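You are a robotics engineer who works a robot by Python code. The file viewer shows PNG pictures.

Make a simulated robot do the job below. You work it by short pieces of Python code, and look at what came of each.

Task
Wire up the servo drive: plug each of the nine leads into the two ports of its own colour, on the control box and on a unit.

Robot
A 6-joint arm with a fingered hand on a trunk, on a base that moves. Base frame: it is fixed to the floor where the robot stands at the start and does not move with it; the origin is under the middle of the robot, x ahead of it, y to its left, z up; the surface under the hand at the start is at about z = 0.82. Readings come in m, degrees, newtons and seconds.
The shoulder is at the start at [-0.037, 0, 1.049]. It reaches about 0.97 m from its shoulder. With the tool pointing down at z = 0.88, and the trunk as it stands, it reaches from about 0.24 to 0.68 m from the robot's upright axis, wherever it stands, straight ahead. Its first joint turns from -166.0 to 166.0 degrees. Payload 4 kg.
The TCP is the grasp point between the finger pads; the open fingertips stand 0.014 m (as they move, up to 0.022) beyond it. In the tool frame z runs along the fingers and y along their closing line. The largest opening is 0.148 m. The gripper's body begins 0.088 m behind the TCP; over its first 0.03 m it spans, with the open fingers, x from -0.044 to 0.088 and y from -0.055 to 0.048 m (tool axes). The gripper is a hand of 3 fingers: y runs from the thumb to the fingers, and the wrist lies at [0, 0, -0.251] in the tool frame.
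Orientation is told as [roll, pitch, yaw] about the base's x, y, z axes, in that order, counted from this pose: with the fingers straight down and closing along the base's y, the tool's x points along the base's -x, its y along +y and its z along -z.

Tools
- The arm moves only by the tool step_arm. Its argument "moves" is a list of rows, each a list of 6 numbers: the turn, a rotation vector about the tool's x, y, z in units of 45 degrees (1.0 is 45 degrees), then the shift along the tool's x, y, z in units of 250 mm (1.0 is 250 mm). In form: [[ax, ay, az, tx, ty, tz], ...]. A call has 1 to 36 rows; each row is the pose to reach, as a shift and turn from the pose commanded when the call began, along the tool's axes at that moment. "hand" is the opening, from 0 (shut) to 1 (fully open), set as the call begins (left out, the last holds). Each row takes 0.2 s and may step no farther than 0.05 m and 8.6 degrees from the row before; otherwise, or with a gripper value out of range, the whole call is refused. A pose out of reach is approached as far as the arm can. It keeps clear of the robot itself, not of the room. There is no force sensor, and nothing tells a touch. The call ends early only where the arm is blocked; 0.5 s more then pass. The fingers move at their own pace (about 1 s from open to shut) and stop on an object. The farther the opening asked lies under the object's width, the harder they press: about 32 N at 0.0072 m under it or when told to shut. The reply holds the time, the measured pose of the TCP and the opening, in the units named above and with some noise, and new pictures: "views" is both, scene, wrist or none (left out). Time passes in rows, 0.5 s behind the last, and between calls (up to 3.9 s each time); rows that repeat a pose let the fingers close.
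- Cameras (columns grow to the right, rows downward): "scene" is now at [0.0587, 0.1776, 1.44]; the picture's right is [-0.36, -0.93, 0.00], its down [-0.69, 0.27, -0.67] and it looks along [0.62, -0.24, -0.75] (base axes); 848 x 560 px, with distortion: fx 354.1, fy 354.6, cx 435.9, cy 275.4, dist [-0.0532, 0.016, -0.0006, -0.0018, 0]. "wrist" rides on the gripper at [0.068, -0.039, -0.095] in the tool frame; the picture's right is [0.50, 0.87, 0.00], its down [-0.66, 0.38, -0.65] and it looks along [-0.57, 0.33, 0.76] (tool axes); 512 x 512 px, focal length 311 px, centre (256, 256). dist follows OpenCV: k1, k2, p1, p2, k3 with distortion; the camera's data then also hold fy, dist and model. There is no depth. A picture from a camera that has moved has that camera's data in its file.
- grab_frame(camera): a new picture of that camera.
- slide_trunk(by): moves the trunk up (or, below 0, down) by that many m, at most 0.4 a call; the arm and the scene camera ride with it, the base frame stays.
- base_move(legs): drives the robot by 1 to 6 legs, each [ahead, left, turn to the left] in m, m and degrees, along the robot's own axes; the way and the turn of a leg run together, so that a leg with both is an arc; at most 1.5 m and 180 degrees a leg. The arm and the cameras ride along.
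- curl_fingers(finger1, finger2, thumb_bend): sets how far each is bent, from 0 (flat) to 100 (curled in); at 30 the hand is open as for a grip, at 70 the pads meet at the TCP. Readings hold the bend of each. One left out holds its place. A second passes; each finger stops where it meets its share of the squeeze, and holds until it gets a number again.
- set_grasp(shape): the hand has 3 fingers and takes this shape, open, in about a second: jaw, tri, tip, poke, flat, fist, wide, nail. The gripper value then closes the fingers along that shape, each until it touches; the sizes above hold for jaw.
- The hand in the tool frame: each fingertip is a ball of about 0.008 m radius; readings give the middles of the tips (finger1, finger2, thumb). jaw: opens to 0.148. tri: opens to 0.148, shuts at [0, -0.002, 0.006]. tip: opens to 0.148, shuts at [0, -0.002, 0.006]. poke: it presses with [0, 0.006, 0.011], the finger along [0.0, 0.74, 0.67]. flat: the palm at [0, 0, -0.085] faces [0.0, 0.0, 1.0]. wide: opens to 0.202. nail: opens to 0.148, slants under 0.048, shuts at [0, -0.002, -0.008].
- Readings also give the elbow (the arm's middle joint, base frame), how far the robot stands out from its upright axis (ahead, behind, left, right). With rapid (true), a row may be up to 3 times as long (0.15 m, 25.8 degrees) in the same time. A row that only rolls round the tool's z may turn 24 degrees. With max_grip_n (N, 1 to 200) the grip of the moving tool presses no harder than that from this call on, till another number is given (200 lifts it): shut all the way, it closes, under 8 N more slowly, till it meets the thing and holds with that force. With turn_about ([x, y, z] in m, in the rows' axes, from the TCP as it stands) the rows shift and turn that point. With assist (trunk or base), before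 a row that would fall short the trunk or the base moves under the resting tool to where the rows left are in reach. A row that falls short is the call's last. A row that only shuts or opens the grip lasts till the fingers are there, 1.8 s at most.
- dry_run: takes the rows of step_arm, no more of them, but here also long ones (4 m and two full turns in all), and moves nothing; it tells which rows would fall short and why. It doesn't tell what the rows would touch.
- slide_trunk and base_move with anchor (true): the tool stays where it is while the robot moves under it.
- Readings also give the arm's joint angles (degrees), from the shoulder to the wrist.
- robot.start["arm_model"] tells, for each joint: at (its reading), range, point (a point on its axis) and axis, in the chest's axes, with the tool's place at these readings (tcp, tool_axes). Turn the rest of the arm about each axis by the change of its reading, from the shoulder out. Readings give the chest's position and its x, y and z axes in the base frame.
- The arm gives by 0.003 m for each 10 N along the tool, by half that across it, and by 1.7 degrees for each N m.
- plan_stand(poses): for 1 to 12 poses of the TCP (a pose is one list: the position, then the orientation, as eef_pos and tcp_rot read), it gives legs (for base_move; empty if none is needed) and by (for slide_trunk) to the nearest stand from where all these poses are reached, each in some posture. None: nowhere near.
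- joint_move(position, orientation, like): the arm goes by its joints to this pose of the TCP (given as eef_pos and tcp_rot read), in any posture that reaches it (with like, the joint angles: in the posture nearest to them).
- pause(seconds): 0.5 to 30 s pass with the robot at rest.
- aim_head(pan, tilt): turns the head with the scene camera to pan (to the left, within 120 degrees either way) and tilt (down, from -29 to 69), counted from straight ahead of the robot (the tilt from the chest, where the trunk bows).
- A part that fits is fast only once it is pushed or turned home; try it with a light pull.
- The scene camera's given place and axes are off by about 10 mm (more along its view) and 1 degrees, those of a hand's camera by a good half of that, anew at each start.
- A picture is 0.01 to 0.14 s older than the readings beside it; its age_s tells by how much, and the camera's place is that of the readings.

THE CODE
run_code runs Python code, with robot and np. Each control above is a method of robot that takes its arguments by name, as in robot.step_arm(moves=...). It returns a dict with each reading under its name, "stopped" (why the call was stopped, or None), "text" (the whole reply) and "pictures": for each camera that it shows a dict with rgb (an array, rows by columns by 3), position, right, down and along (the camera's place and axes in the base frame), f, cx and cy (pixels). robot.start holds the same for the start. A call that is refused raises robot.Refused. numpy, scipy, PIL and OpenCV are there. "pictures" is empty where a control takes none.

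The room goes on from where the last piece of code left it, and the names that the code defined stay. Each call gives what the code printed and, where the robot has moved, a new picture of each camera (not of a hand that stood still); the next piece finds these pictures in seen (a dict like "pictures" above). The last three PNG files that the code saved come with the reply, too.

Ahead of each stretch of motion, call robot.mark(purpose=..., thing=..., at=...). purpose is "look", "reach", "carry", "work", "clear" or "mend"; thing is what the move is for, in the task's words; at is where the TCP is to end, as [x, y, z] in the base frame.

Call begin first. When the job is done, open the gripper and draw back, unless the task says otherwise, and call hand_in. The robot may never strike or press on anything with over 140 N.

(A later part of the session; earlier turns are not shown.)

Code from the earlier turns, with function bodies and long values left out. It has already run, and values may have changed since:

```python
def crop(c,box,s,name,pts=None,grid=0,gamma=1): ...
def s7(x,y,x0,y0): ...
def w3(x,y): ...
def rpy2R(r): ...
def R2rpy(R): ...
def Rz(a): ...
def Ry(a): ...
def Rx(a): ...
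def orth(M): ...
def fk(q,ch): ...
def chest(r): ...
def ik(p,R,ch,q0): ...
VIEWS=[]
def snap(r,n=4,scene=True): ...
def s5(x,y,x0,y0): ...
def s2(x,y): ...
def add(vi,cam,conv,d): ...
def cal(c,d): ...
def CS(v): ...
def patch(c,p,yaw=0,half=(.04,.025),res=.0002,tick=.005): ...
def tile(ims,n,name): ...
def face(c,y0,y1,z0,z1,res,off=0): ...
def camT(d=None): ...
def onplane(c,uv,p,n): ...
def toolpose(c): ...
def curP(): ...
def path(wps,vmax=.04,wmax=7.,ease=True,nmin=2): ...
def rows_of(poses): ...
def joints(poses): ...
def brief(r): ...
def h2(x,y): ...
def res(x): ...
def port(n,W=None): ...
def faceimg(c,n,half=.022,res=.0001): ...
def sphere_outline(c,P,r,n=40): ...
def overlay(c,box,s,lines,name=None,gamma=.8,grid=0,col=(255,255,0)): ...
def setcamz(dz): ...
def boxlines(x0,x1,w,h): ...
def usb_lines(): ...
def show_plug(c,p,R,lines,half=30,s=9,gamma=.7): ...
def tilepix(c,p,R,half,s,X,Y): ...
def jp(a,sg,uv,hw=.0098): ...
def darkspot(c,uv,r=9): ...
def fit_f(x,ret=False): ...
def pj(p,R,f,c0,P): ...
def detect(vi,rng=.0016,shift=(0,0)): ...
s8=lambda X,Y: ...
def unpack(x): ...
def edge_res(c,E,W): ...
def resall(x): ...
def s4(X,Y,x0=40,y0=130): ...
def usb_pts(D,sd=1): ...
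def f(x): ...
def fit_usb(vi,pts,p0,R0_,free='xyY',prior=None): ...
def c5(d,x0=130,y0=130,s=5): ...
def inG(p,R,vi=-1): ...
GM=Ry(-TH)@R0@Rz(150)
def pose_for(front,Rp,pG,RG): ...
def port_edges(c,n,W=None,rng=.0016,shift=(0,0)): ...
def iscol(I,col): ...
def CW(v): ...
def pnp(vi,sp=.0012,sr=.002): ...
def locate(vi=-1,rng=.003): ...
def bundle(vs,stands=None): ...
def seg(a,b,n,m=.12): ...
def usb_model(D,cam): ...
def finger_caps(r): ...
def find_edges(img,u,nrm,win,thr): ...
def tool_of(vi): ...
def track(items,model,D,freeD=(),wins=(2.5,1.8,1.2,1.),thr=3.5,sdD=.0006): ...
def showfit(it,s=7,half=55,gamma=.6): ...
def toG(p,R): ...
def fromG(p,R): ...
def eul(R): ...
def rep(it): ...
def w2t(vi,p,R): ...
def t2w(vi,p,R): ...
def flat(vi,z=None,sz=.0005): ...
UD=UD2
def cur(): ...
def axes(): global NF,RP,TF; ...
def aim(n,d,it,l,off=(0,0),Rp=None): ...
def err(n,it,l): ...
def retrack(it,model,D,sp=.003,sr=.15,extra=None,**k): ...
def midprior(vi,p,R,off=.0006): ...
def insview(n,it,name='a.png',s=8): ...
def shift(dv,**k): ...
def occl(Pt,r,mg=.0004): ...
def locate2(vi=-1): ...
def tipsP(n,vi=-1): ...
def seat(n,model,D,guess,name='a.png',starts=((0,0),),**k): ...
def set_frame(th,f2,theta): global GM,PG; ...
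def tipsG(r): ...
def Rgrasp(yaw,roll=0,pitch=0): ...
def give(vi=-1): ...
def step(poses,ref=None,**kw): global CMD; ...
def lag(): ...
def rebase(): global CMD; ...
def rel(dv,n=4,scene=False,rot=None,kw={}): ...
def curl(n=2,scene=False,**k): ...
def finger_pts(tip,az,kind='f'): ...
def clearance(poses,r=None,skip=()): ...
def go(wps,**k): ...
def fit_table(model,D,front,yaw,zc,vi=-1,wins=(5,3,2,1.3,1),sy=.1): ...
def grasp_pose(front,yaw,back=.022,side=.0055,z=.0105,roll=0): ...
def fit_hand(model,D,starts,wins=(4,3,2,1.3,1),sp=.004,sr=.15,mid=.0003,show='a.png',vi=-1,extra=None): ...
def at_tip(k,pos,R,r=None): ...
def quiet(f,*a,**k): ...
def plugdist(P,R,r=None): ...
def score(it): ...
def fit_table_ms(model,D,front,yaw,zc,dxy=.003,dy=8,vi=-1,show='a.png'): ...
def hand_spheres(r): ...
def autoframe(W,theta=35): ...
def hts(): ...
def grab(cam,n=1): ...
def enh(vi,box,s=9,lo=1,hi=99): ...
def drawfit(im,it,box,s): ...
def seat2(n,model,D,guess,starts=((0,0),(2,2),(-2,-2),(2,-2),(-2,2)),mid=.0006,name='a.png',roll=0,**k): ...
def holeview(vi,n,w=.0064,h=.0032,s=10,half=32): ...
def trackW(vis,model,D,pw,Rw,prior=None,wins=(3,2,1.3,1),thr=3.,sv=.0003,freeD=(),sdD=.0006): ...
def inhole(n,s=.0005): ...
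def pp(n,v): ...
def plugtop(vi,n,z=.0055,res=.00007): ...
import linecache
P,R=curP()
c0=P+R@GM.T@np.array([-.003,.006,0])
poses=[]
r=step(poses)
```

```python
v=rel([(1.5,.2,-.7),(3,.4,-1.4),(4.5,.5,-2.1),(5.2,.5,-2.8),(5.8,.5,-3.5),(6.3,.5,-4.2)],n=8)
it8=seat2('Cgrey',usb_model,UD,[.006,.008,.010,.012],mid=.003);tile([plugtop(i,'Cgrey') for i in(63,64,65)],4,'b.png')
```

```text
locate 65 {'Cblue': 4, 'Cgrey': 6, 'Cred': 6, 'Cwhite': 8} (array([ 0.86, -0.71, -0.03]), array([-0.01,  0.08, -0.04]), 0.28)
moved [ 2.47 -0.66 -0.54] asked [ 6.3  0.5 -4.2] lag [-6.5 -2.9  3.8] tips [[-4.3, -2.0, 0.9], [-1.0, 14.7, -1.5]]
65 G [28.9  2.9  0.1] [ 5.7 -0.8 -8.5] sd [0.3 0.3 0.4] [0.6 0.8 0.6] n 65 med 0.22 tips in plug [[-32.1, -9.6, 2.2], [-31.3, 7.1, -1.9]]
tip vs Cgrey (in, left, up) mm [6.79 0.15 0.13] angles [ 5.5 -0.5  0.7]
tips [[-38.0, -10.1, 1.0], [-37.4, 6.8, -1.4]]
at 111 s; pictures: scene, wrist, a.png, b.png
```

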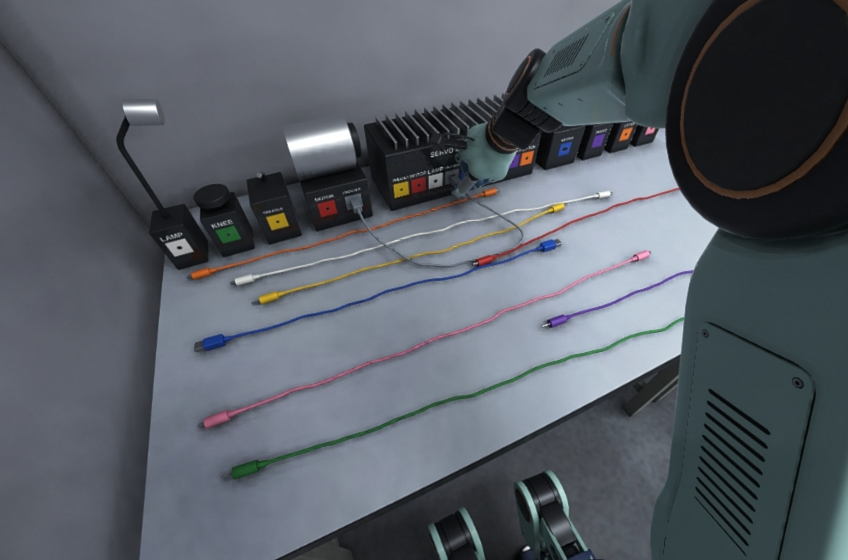

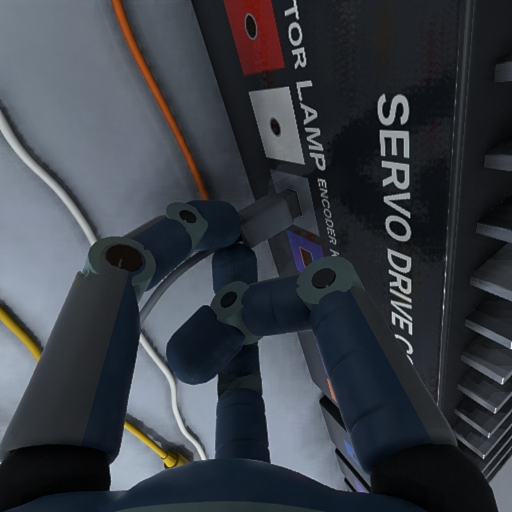

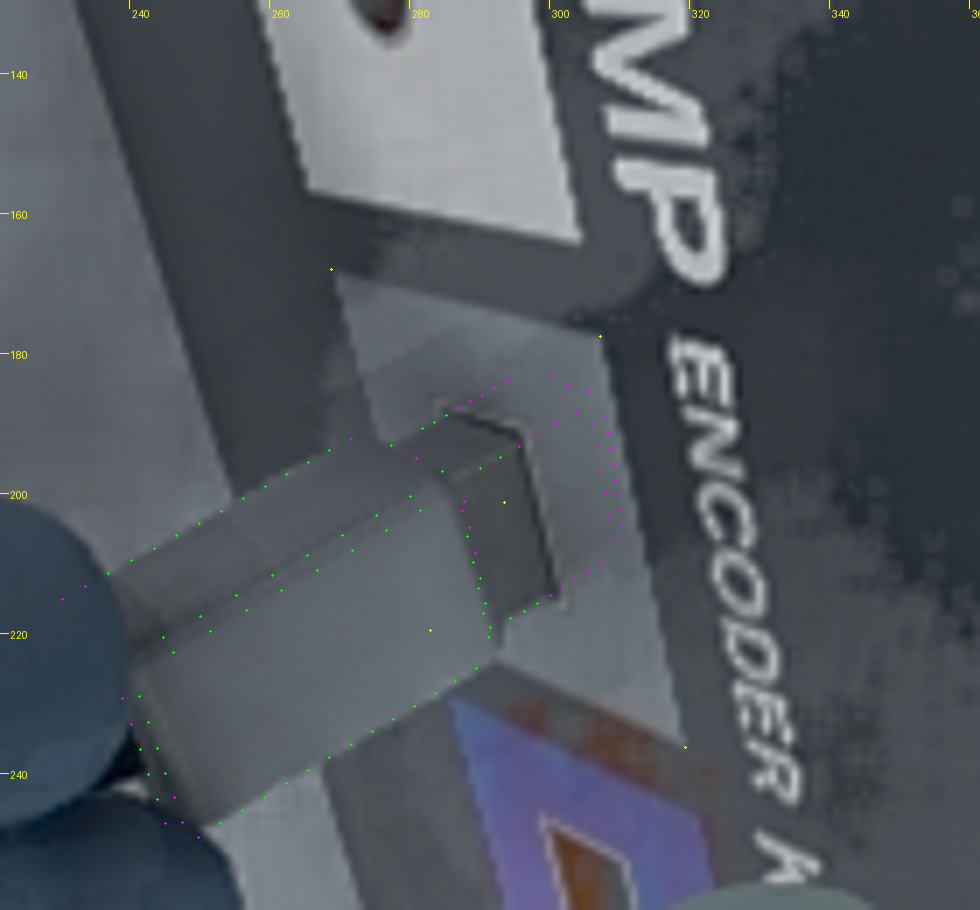

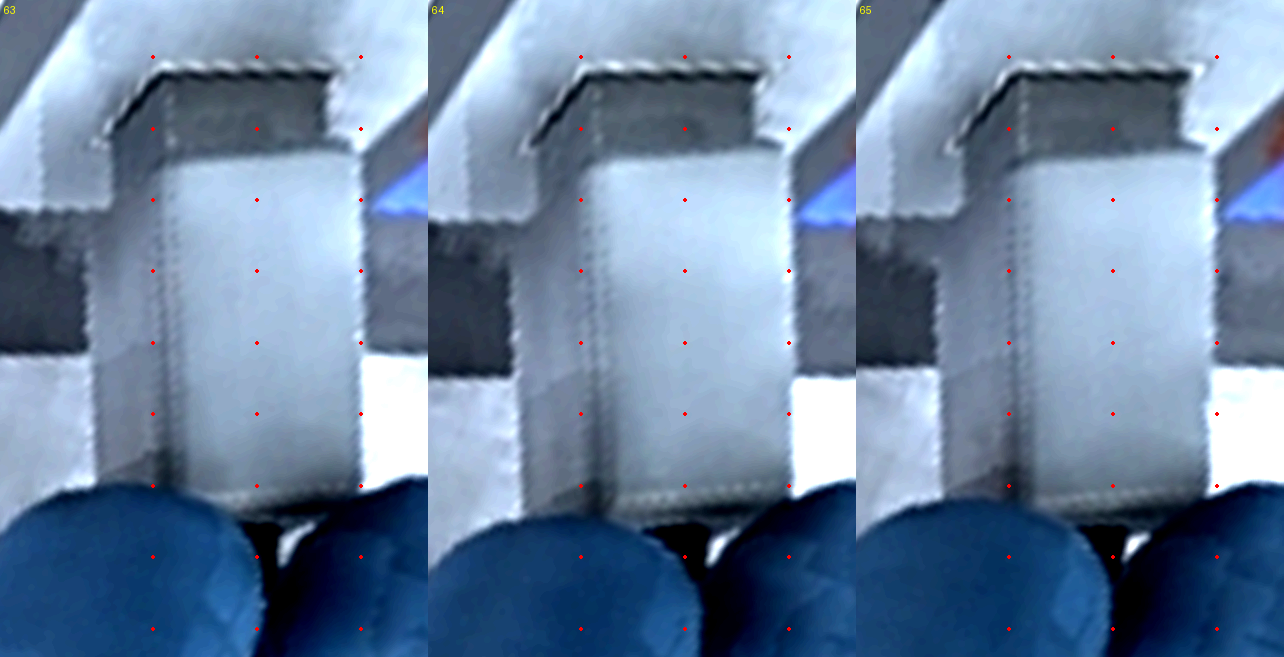

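```python
tile([plugtop(i,'Ugrey') for i in(14,15,16,17,18,19,20,21)],4,'a.png')
for vs in([22,23],[18,19]):
  for yw_,pt in[(0,0),(-4,-6),(-4,4)]:
    Rp=RP@Rz(yw_)@Ry(pt);p,R,its,_=trackW(vs,usb_model,UD,port('Ugrey')-Rp[:,0]*.0065,Rp,inhole('Ugrey'))
    print(vs,((p-port('Ugrey'))@RP*1000).round(1),eul(RP.T@R),[round(score(i)) for i in its])
tile([crop(VIEWS[i]['w'],(130,150,330,330),4,None,gamma=.6) for i in(19,22)],2,'b.png')
```

```text
[22, 23] [-6.   0.3 -0.6] [-0.2 -1.5  0.7] [31, 35]
[22, 23] [-6.1  1.  -0. ] [-0.3 -1.4 -4. ] [54, 44]
[22, 23] [-6.5  0.8 -0.2] [ 1.   2.3 -5. ] [54, 43]
[18, 19] [-5.5  0.  -0.8] [ 6.8 -4.9 -0.5] [50, 53]
[18, 19] [-6.3  0.4  0.3] [ 0.5  2.2 -2.4] [45, 55]
[18, 19] [-6.8  0.4  0.5] [ 0.4  4.9 -3.2] [47, 56]
at 111 s; pictures: a.png, b.png
```

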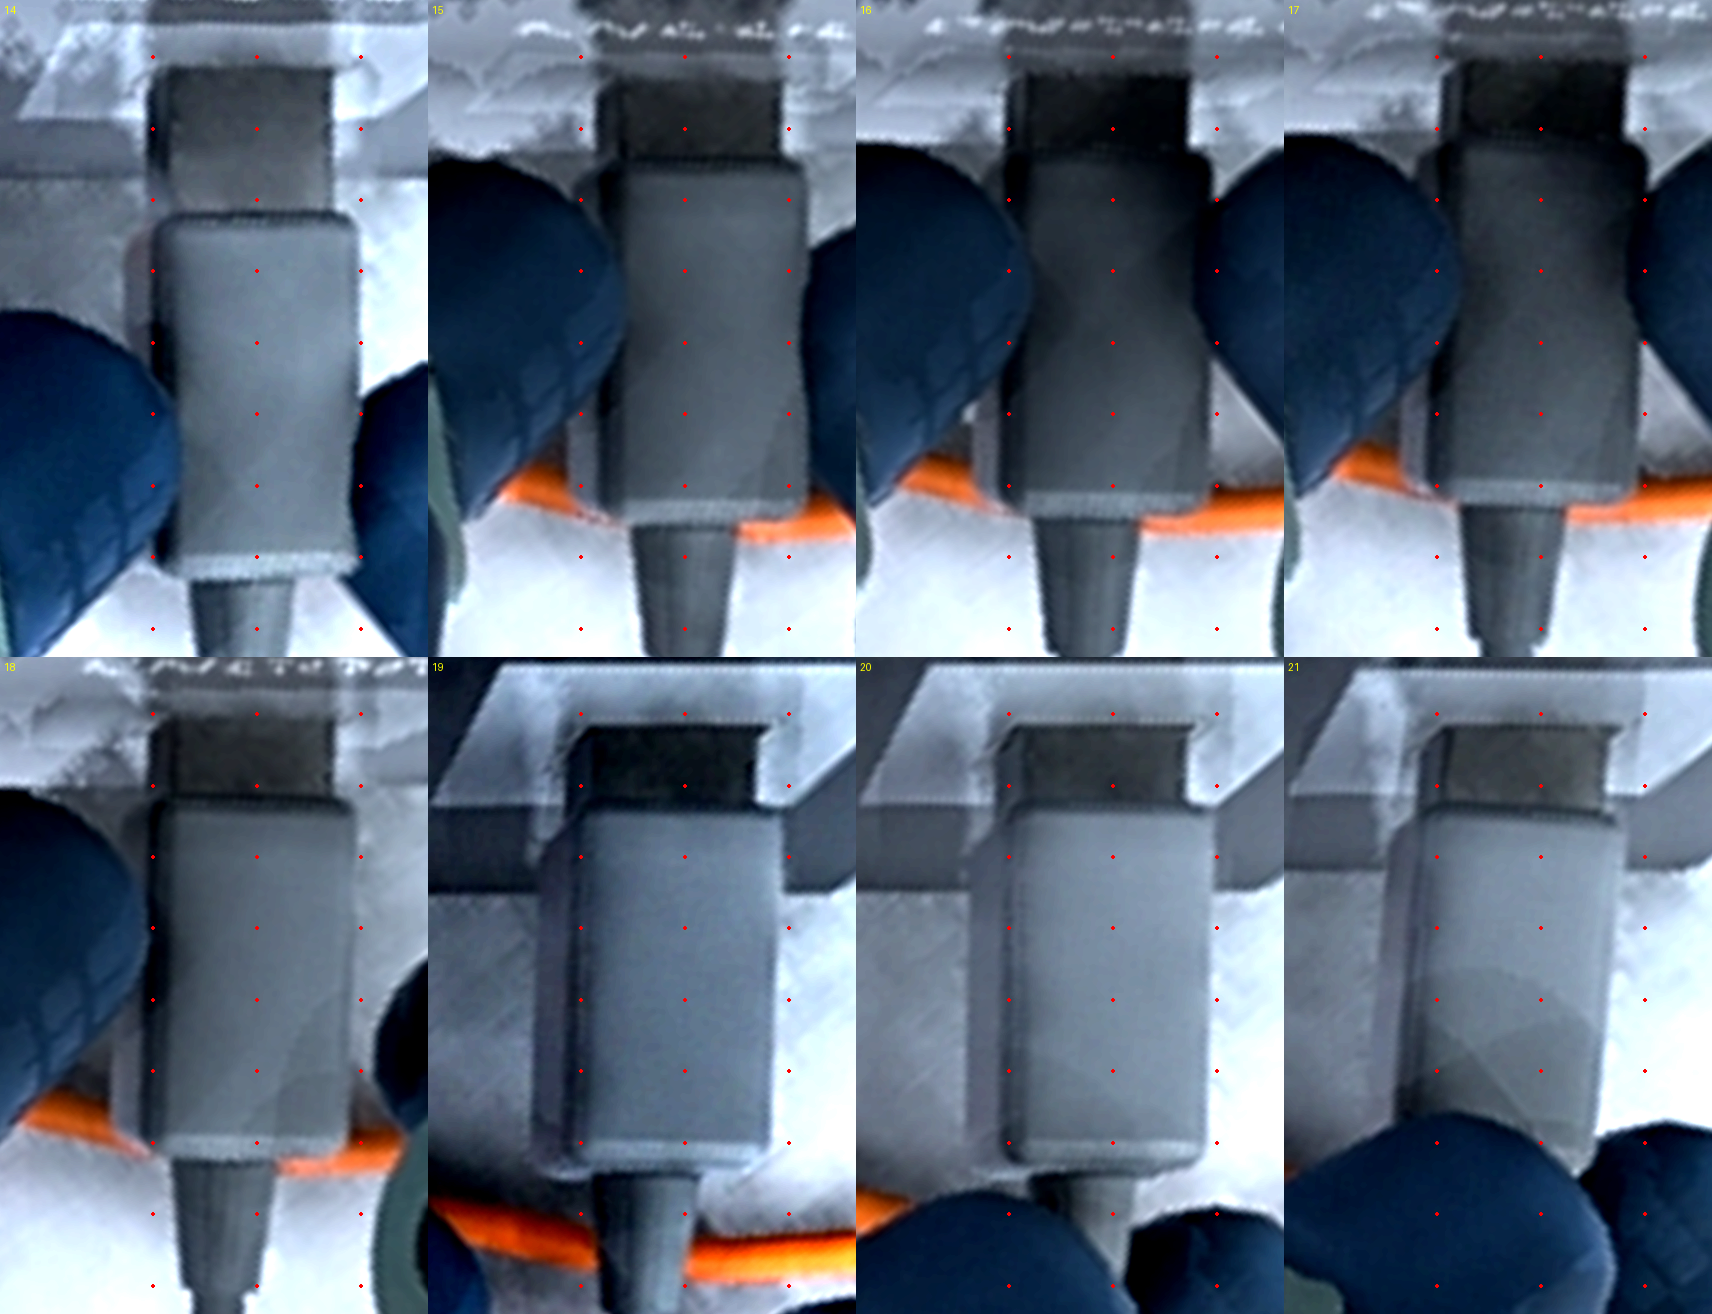

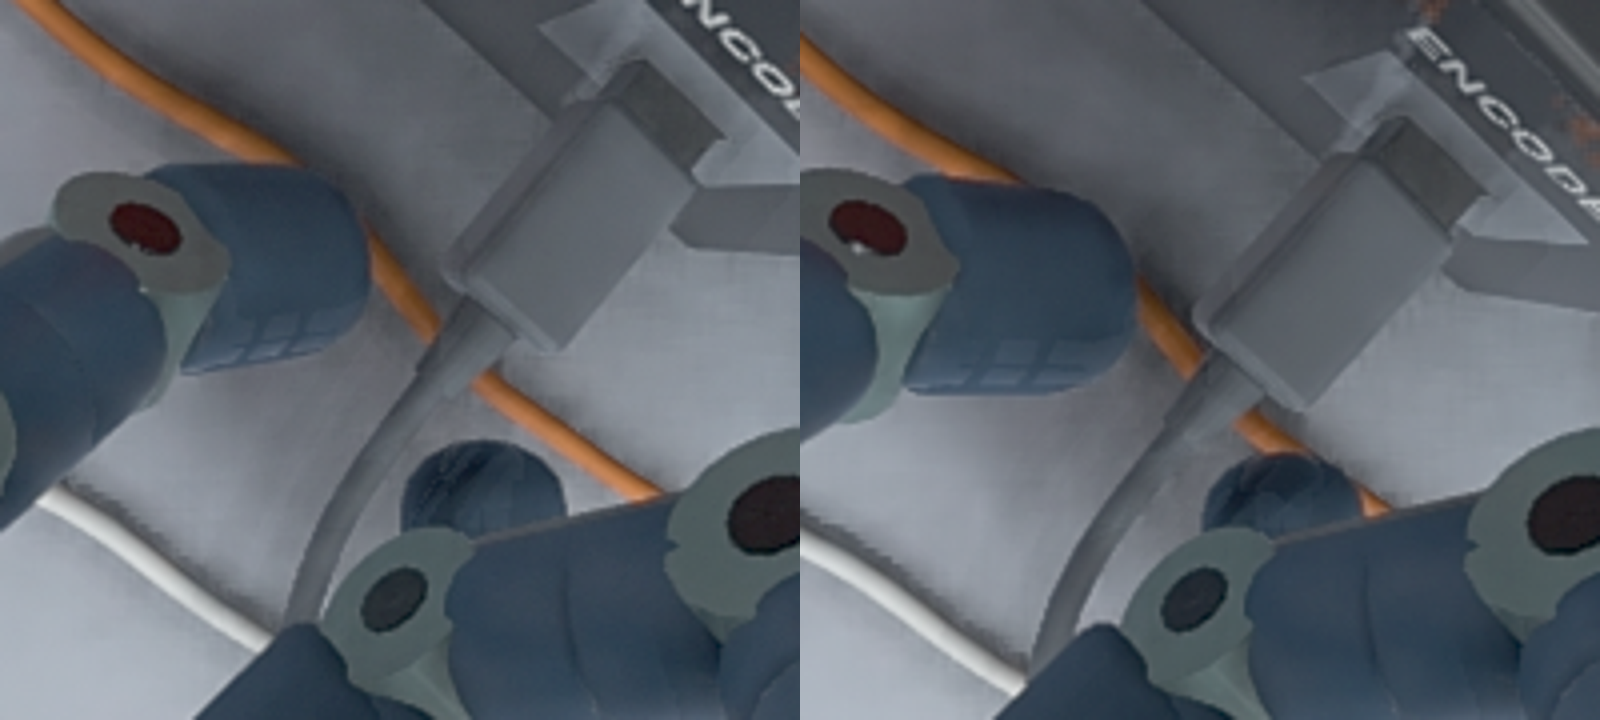

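```python
v=rel([(.4,-.8,.3),(.8,-1.5,.7),(1.2,-1.6,1.1),(1.5,-1.6,1.5),(1.8,-1.6,1.9),(2,-1.6,2.3),(2.2,-1.6,2.7)],n=8)
it8=seat2('Cgrey',usb_model,UD,[.006,.008,.010,.012],mid=.003);tile([plugtop(i,'Cgrey') for i in(64,65,66)],4,'b.png')
```

```text
locate 66 {'Cblue': 4, 'Cgrey': 6, 'Cred': 6, 'Cwhite': 8} (array([1.29, 0.33, 0.02]), array([ 0.01,  0.09, -0.03]), 0.28)
moved [ 0.94 -0.27  0.64] asked [ 2.2 -1.6  2.7] lag [-7.8 -1.5  1.7] tips [[-5.8, -1.2, 0.6], [-1.0, 14.7, -1.5]]
66 G [27.6  3.4 -0.3] [-0.3 -0.2 -9.1] sd [0.3 0.2 0.4] [0.7 1.3 0.7] n 63 med 0.26 tips in plug [[-32.2, -9.8, 1.0], [-30.0, 6.6, -1.0]]
tip vs Cgrey (in, left, up) mm [6.35 0.09 0.05] angles [-0.4  0.3  0.2]
tips [[-38.7, -9.9, 1.3], [-36.5, 6.5, -0.8]]
at 113 s; pictures: scene, wrist, a.png, b.png
```

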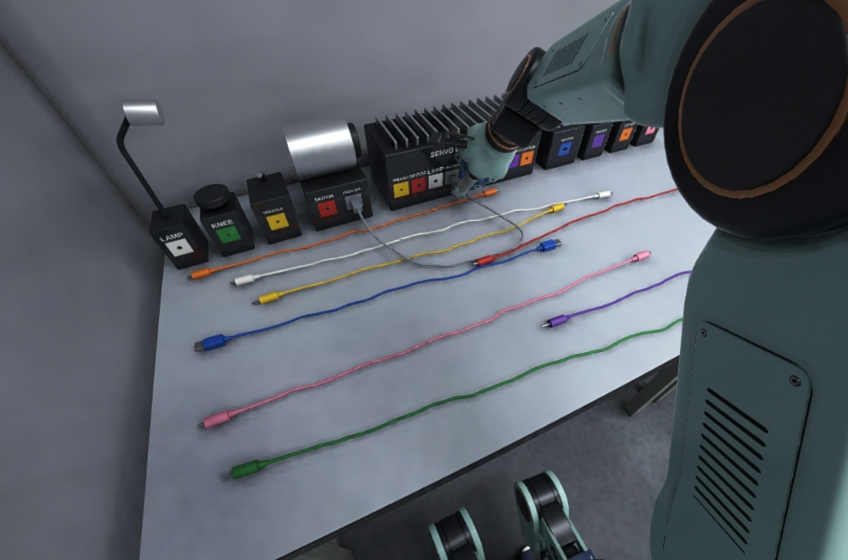

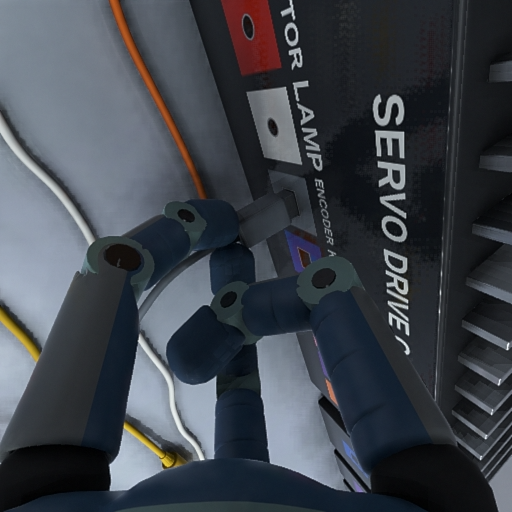

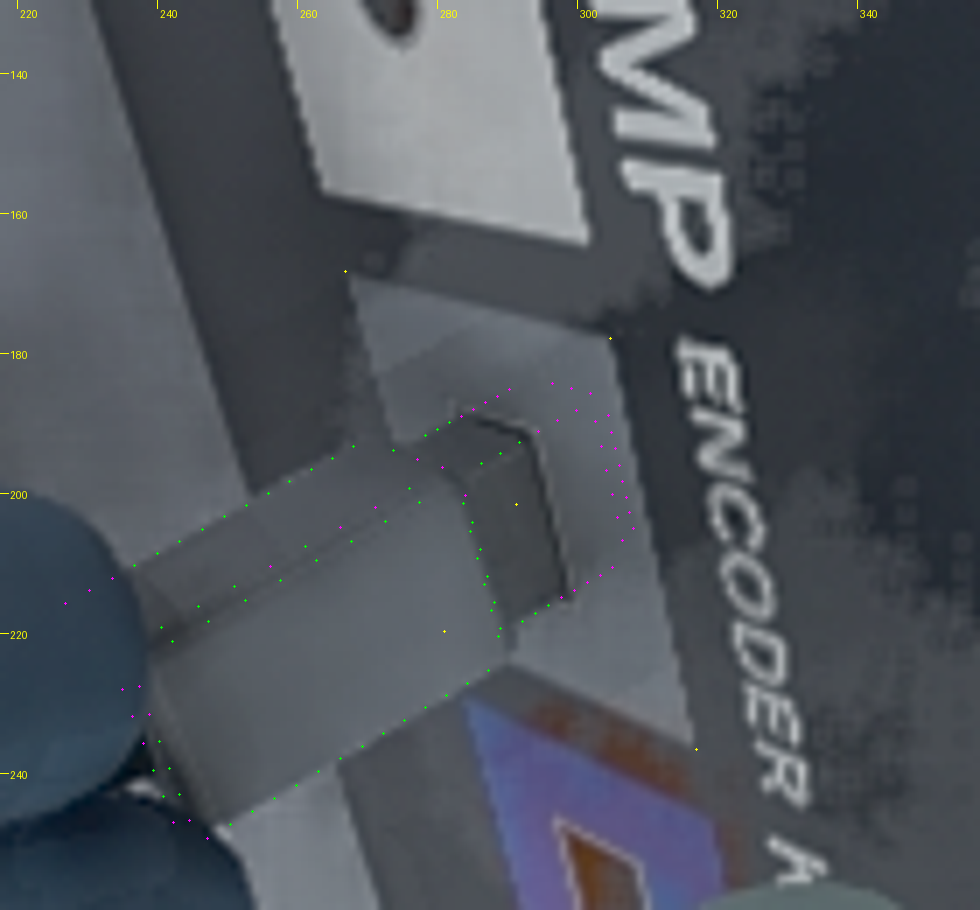

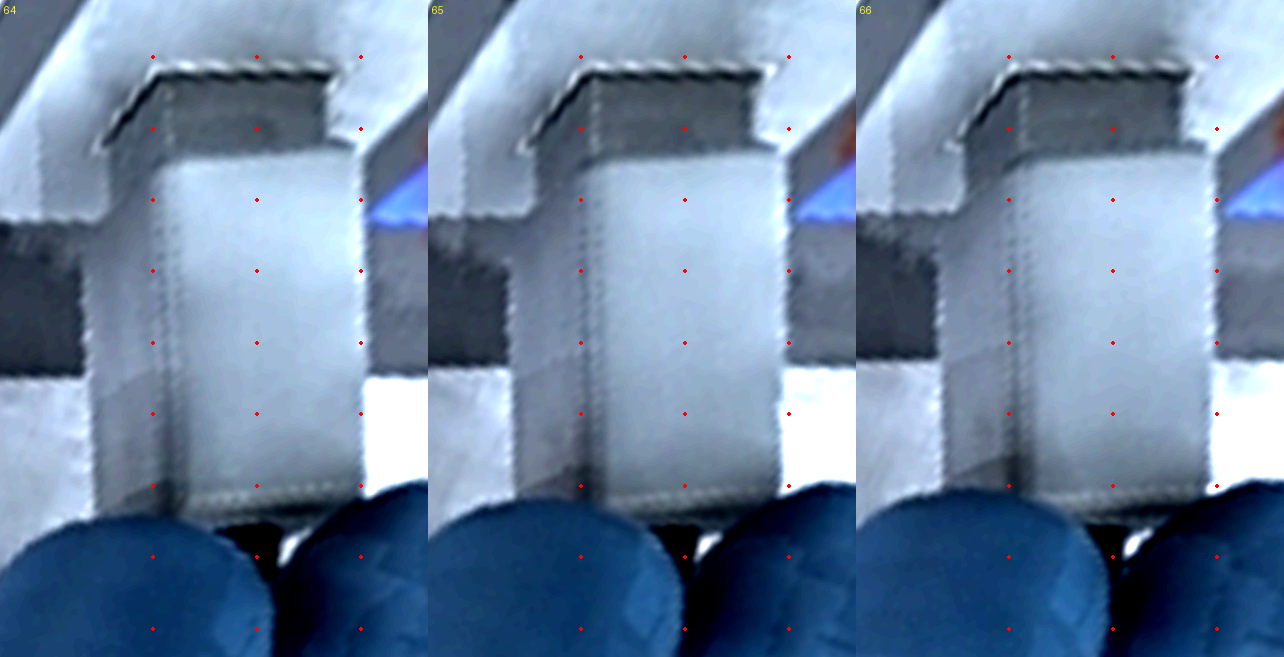

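```python
tile([enh(9,(235,180,295,240),10),enh(31,(240,170,300,230),10),enh(39,(235,175,295,235),10),enh(42,(205,115,265,175),10),enh(45,(230,175,290,235),10),enh(35,(280,150,340,210),10)],3,'a.png')
tile([faceimg(CW(VIEWS[i]),n,half=.017,res=.00008) for i,n in[(12,'Ugrey'),(47,'Cgrey'),(47,'Cblue'),(56,'Cblue'),(35,'Ublue'),(37,'Ublue'),(56,'Cwhite'),(56,'Cgreen')]],4,'b.png')
```

```text
at 113 s; pictures: a.png, b.png
```

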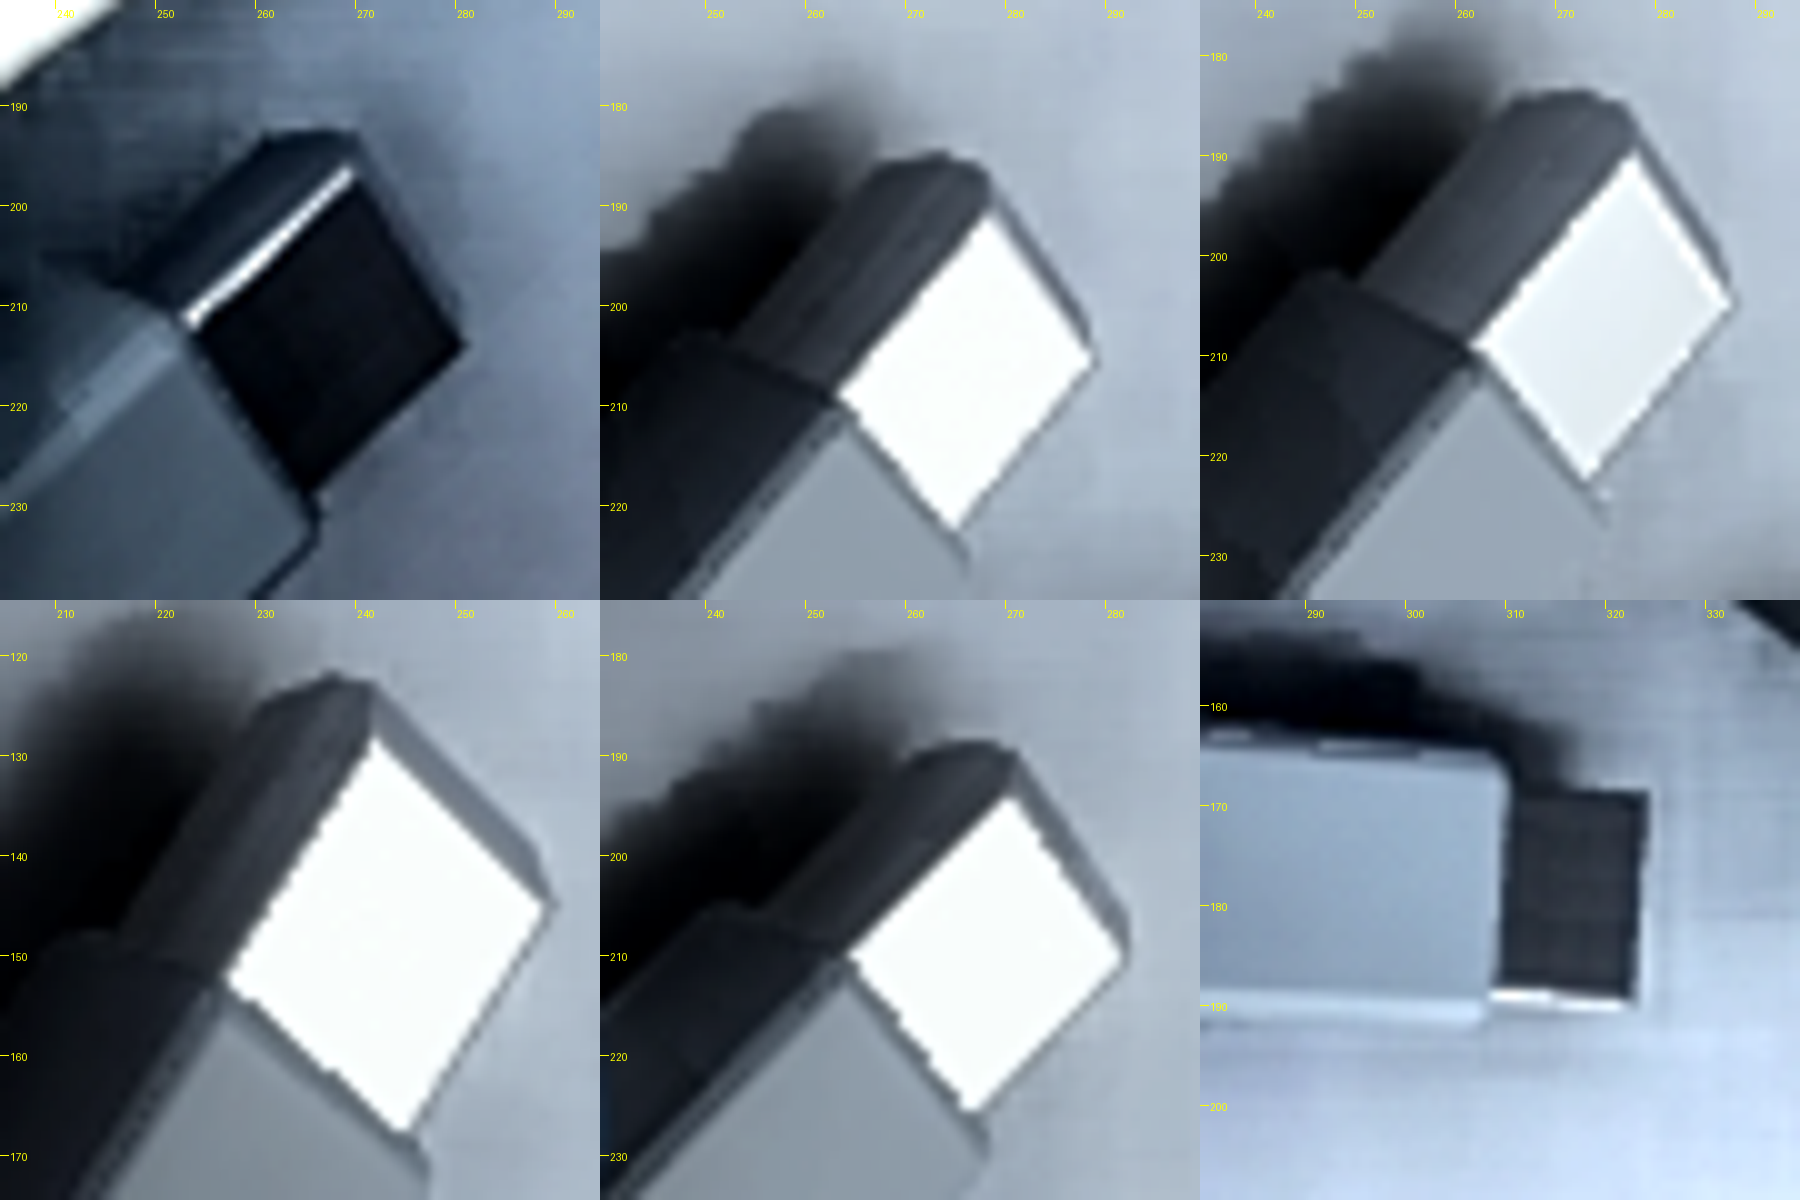

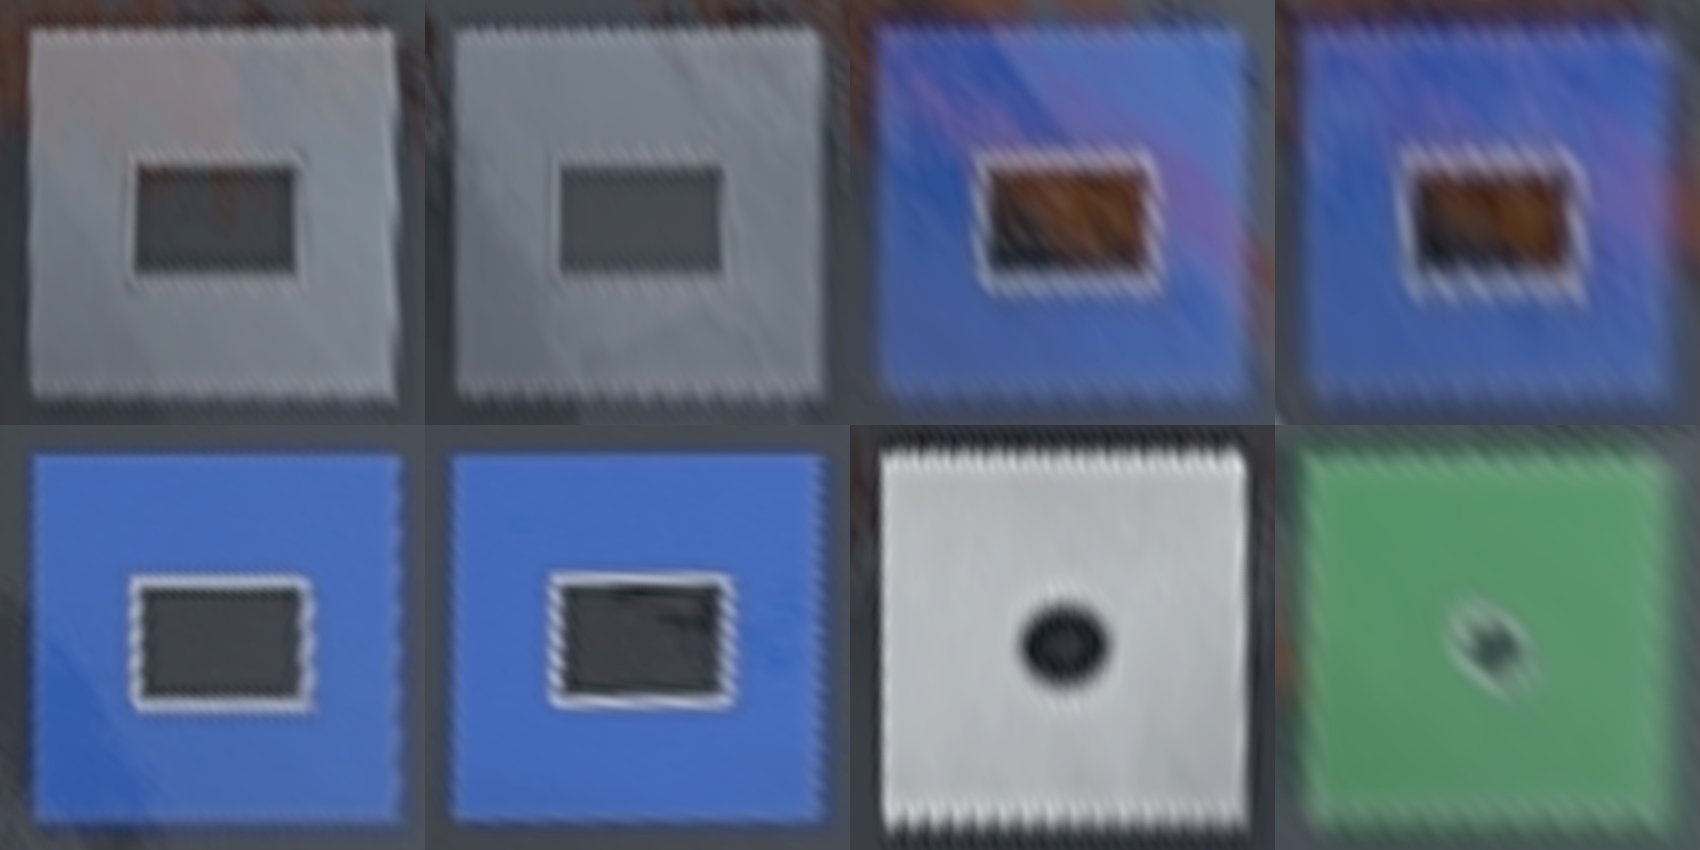

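```python
v=rel([(-.5,-1.2,-.2),(-1,-2.8,-.4),(-1,-4.4,-.5),(-1,-6,-.5)],n=8)
it8=seat2('Cgrey',usb_model,UD,[.006,.008,.010],starts=((0,0),(4,0),(8,0)),mid=.004);tile([plugtop(i,'Cgrey') for i in(66,67)],4,'b.png')
```

```text
locate 67 {'Cblue': 6, 'Cgrey': 6, 'Cred': 6, 'Cwhite': 8} (array([-0.06,  0.93, -1.33]), array([ 0.01,  0.06, -0.06]), 0.27)
moved [ 0.42 -2.97 -0.14] asked [-1.  -6.  -0.5] lag [-6.3  1.5  2.1] tips [[-5.9, 0.5, 0.8], [-1.6, 15.2, -2.1]]
67 G [28.1  5.7 -0.4] [ 5.1 -4.2 -4.5] sd [0.3 0.2 0.4] [0.7 1.3 0.9] n 66 med 0.24 tips in plug [[-33.3, -7.5, 4.3], [-30.3, 7.2, -0.1]]
tip vs Cgrey (in, left, up) mm [6.78 0.57 0.74] angles [ 5.4 -3.7  4.9]
tips [[-38.6, -11.3, 1.4], [-36.7, 4.0, -1.4]]
at 114 s; pictures: scene, wrist, a.png, b.png
```

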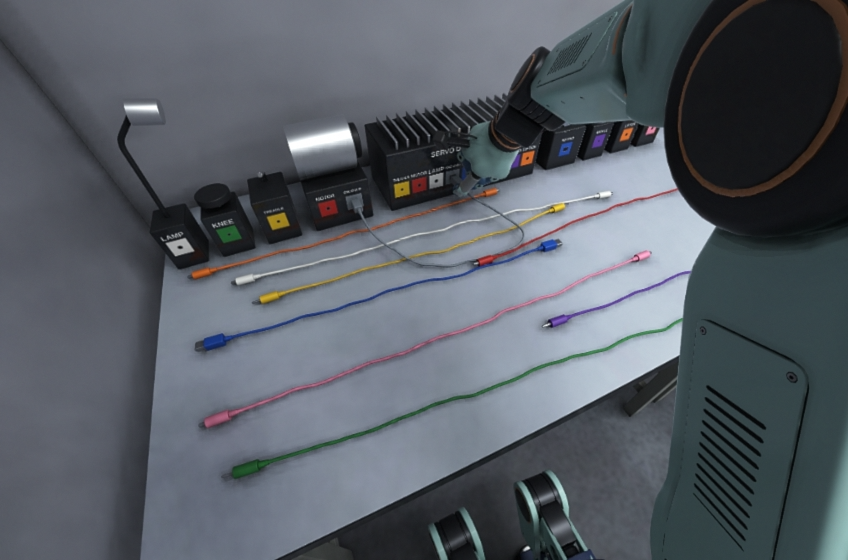

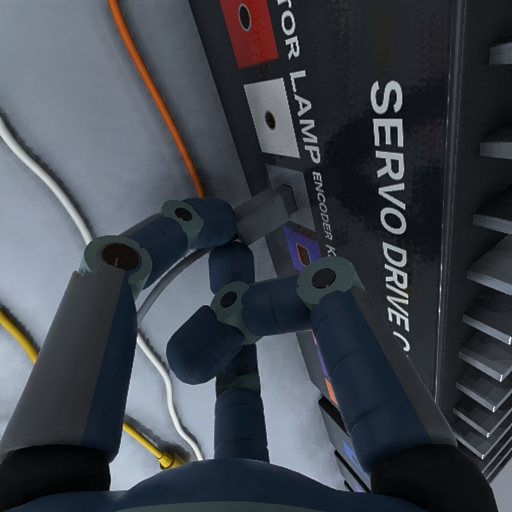

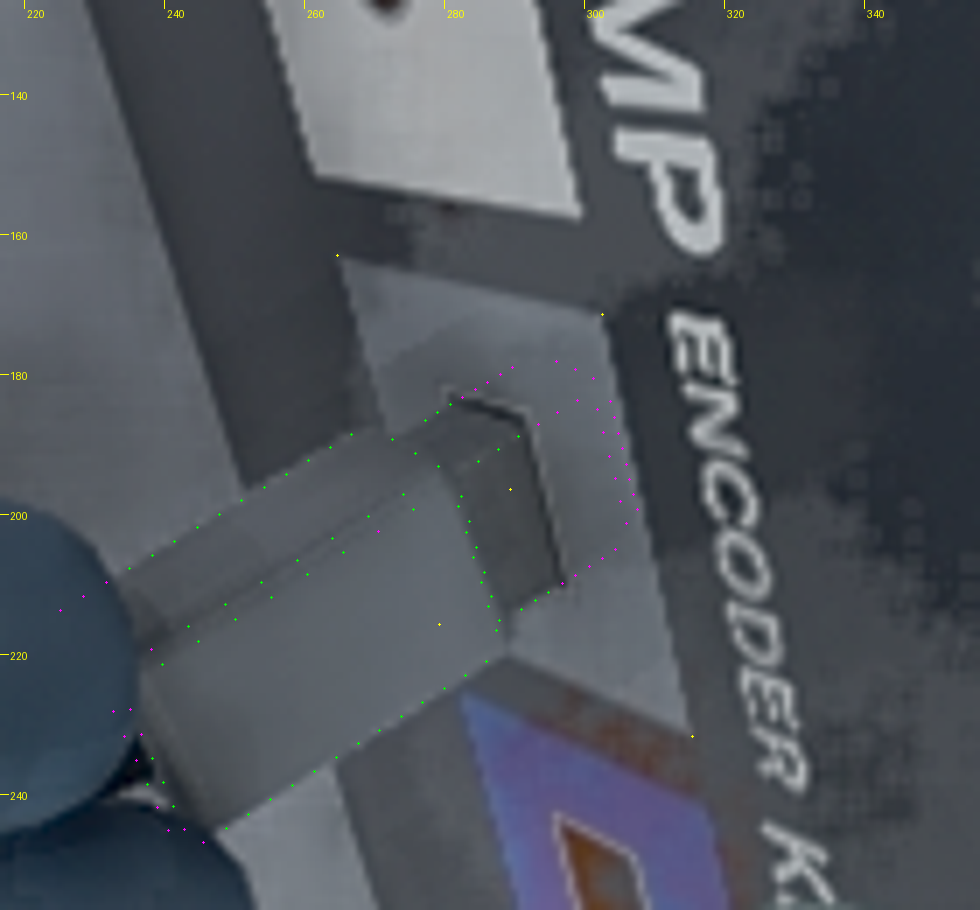

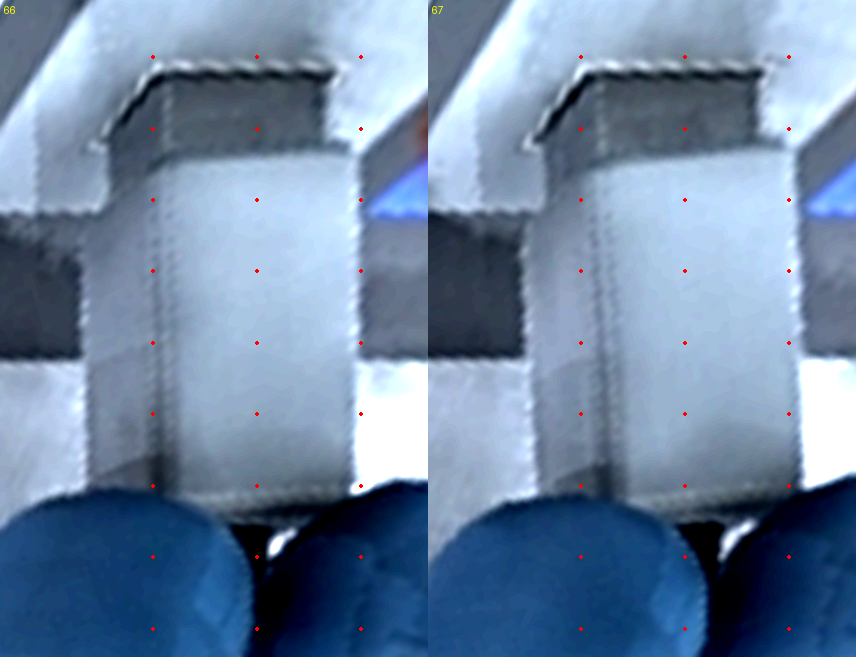

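```python
v=rel([(0,2,.6),(0,3.8,1.4),(0,4.8,2.2),(0,5,3),(.2,5,3.7),(.4,5,4.4),(.6,5,5)],n=8)
it8=seat2('Cgrey',usb_model,UD,[.006,.008,.010,.012],mid=.004);tile([plugtop(i,'Cgrey') for i in(66,67,68)],4,'b.png')
```

```text
locate 68 {'Cblue': 4, 'Cgrey': 6, 'Corange': 2, 'Cpink': 2, 'Cpurple': 2, 'Cred': 6, 'Cwhite': 8} (array([ 1.3 , -0.82, -0.04]), array([-0.  ,  0.04, -0.01]), 0.25)
moved [2.36 2.42 3.17] asked [0.6 5.  5. ] lag [-4.6 -1.1  0.3] tips [[-6.3, -0.6, -0.1], [-1.4, 14.8, -2.4]]
68 G [28.3  3.8 -3.2] [-0.4  0.6 -7. ] sd [0.3 0.2 0.4] [0.8 1.3 0.8] n 51 med 0.26 tips in plug [[-33.9, -8.6, 2.7], [-30.8, 7.3, 0.5]]
tip vs Cgrey (in, left, up) mm [9.77 0.48 0.06] angles [-0.4  1.1  2.3]
tips [[-36.4, -10.0, 3.7], [-34.1, 6.1, 1.3]]
at 115 s; pictures: scene, wrist, a.png, b.png
```

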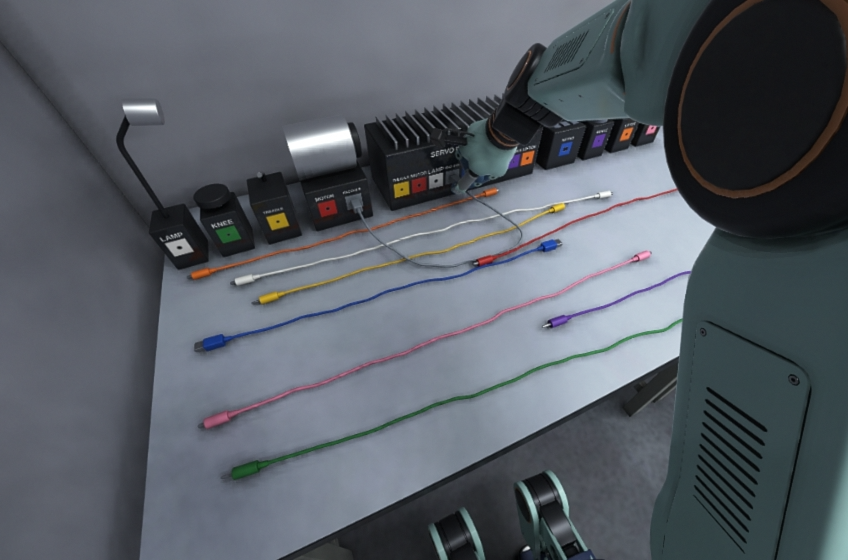

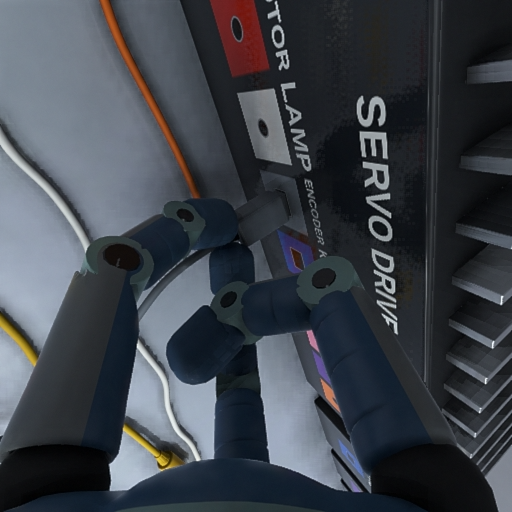

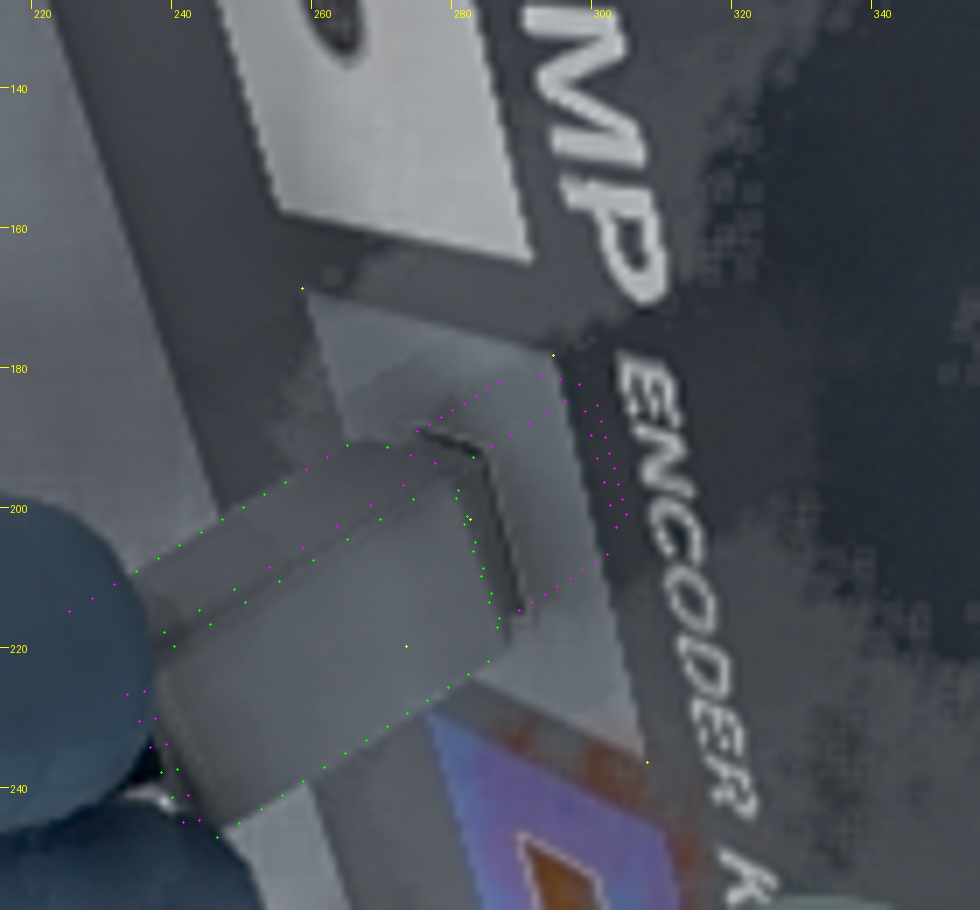

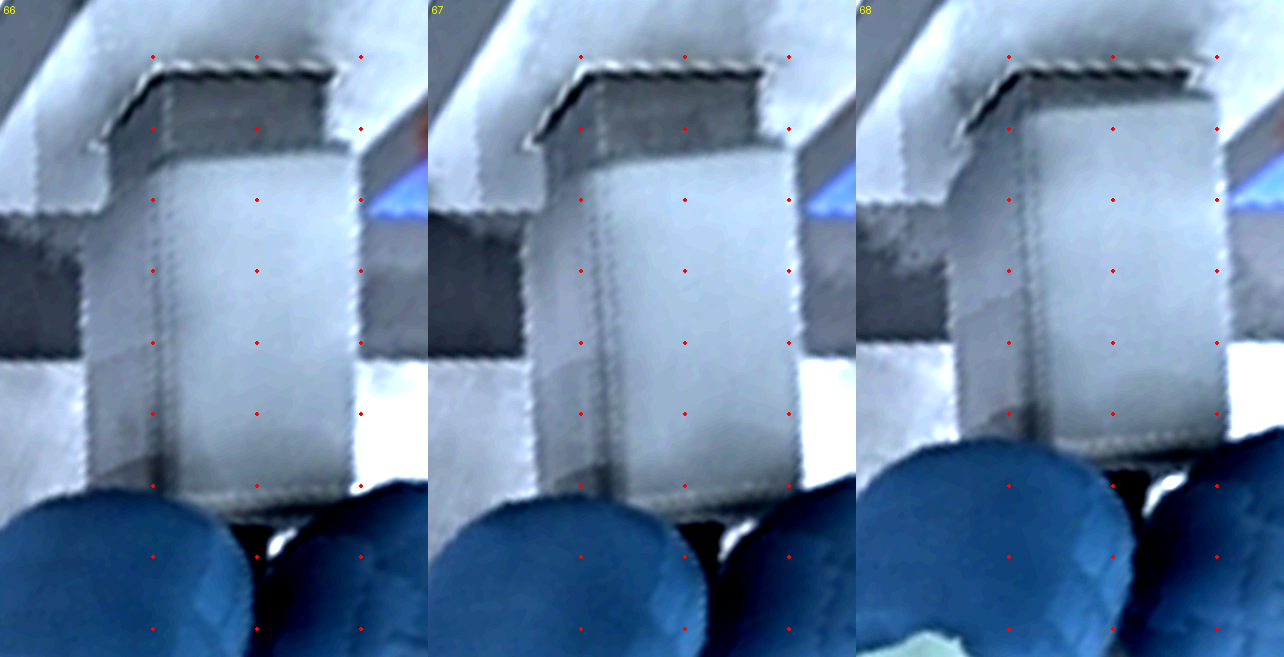

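```python
v=rel([(1,.6,.4),(2.2,1.2,.8),(3.4,1.5,1.1),(4.4,1.6,1.3)],n=8)
it8=seat2('Cgrey',usb_model,UD,[.010,.012],mid=.004);tile([plugtop(i,'Cgrey') for i in(68,69)]+[plugtop(26,'Ugrey')],4,'b.png')
```

```text
locate 69 {'Cblue': 4, 'Cgrey': 6, 'Cpink': 2, 'Cpurple': 2, 'Cred': 6, 'Cwhite': 8} (array([ 0.22,  0.54, -0.23]), array([-0.01, -0.  ,  0.01]), 0.27)
moved [2.58 0.47 1.6 ] asked [4.4 1.6 1.3] lag [-6.4 -2.2  0.5] tips [[-6.3, -0.6, -0.1], [-1.4, 14.8, -2.4]]
69 G [27.4  3.5 -4.8] [-0.1  3.1 -8.5] sd [0.3 0.2 0.4] [0.8 1.2 0.8] n 53 med 0.17 tips in plug [[-33.0, -9.0, 2.9], [-30.3, 7.0, 0.7]]
tip vs Cgrey (in, left, up) mm [11.5   0.18 -0.51] angles [-0.1  3.6  0.8]
tips [[-33.9, -9.5, 5.3], [-31.5, 6.6, 2.9]]
at 116 s; pictures: scene, wrist, a.png, b.png
```

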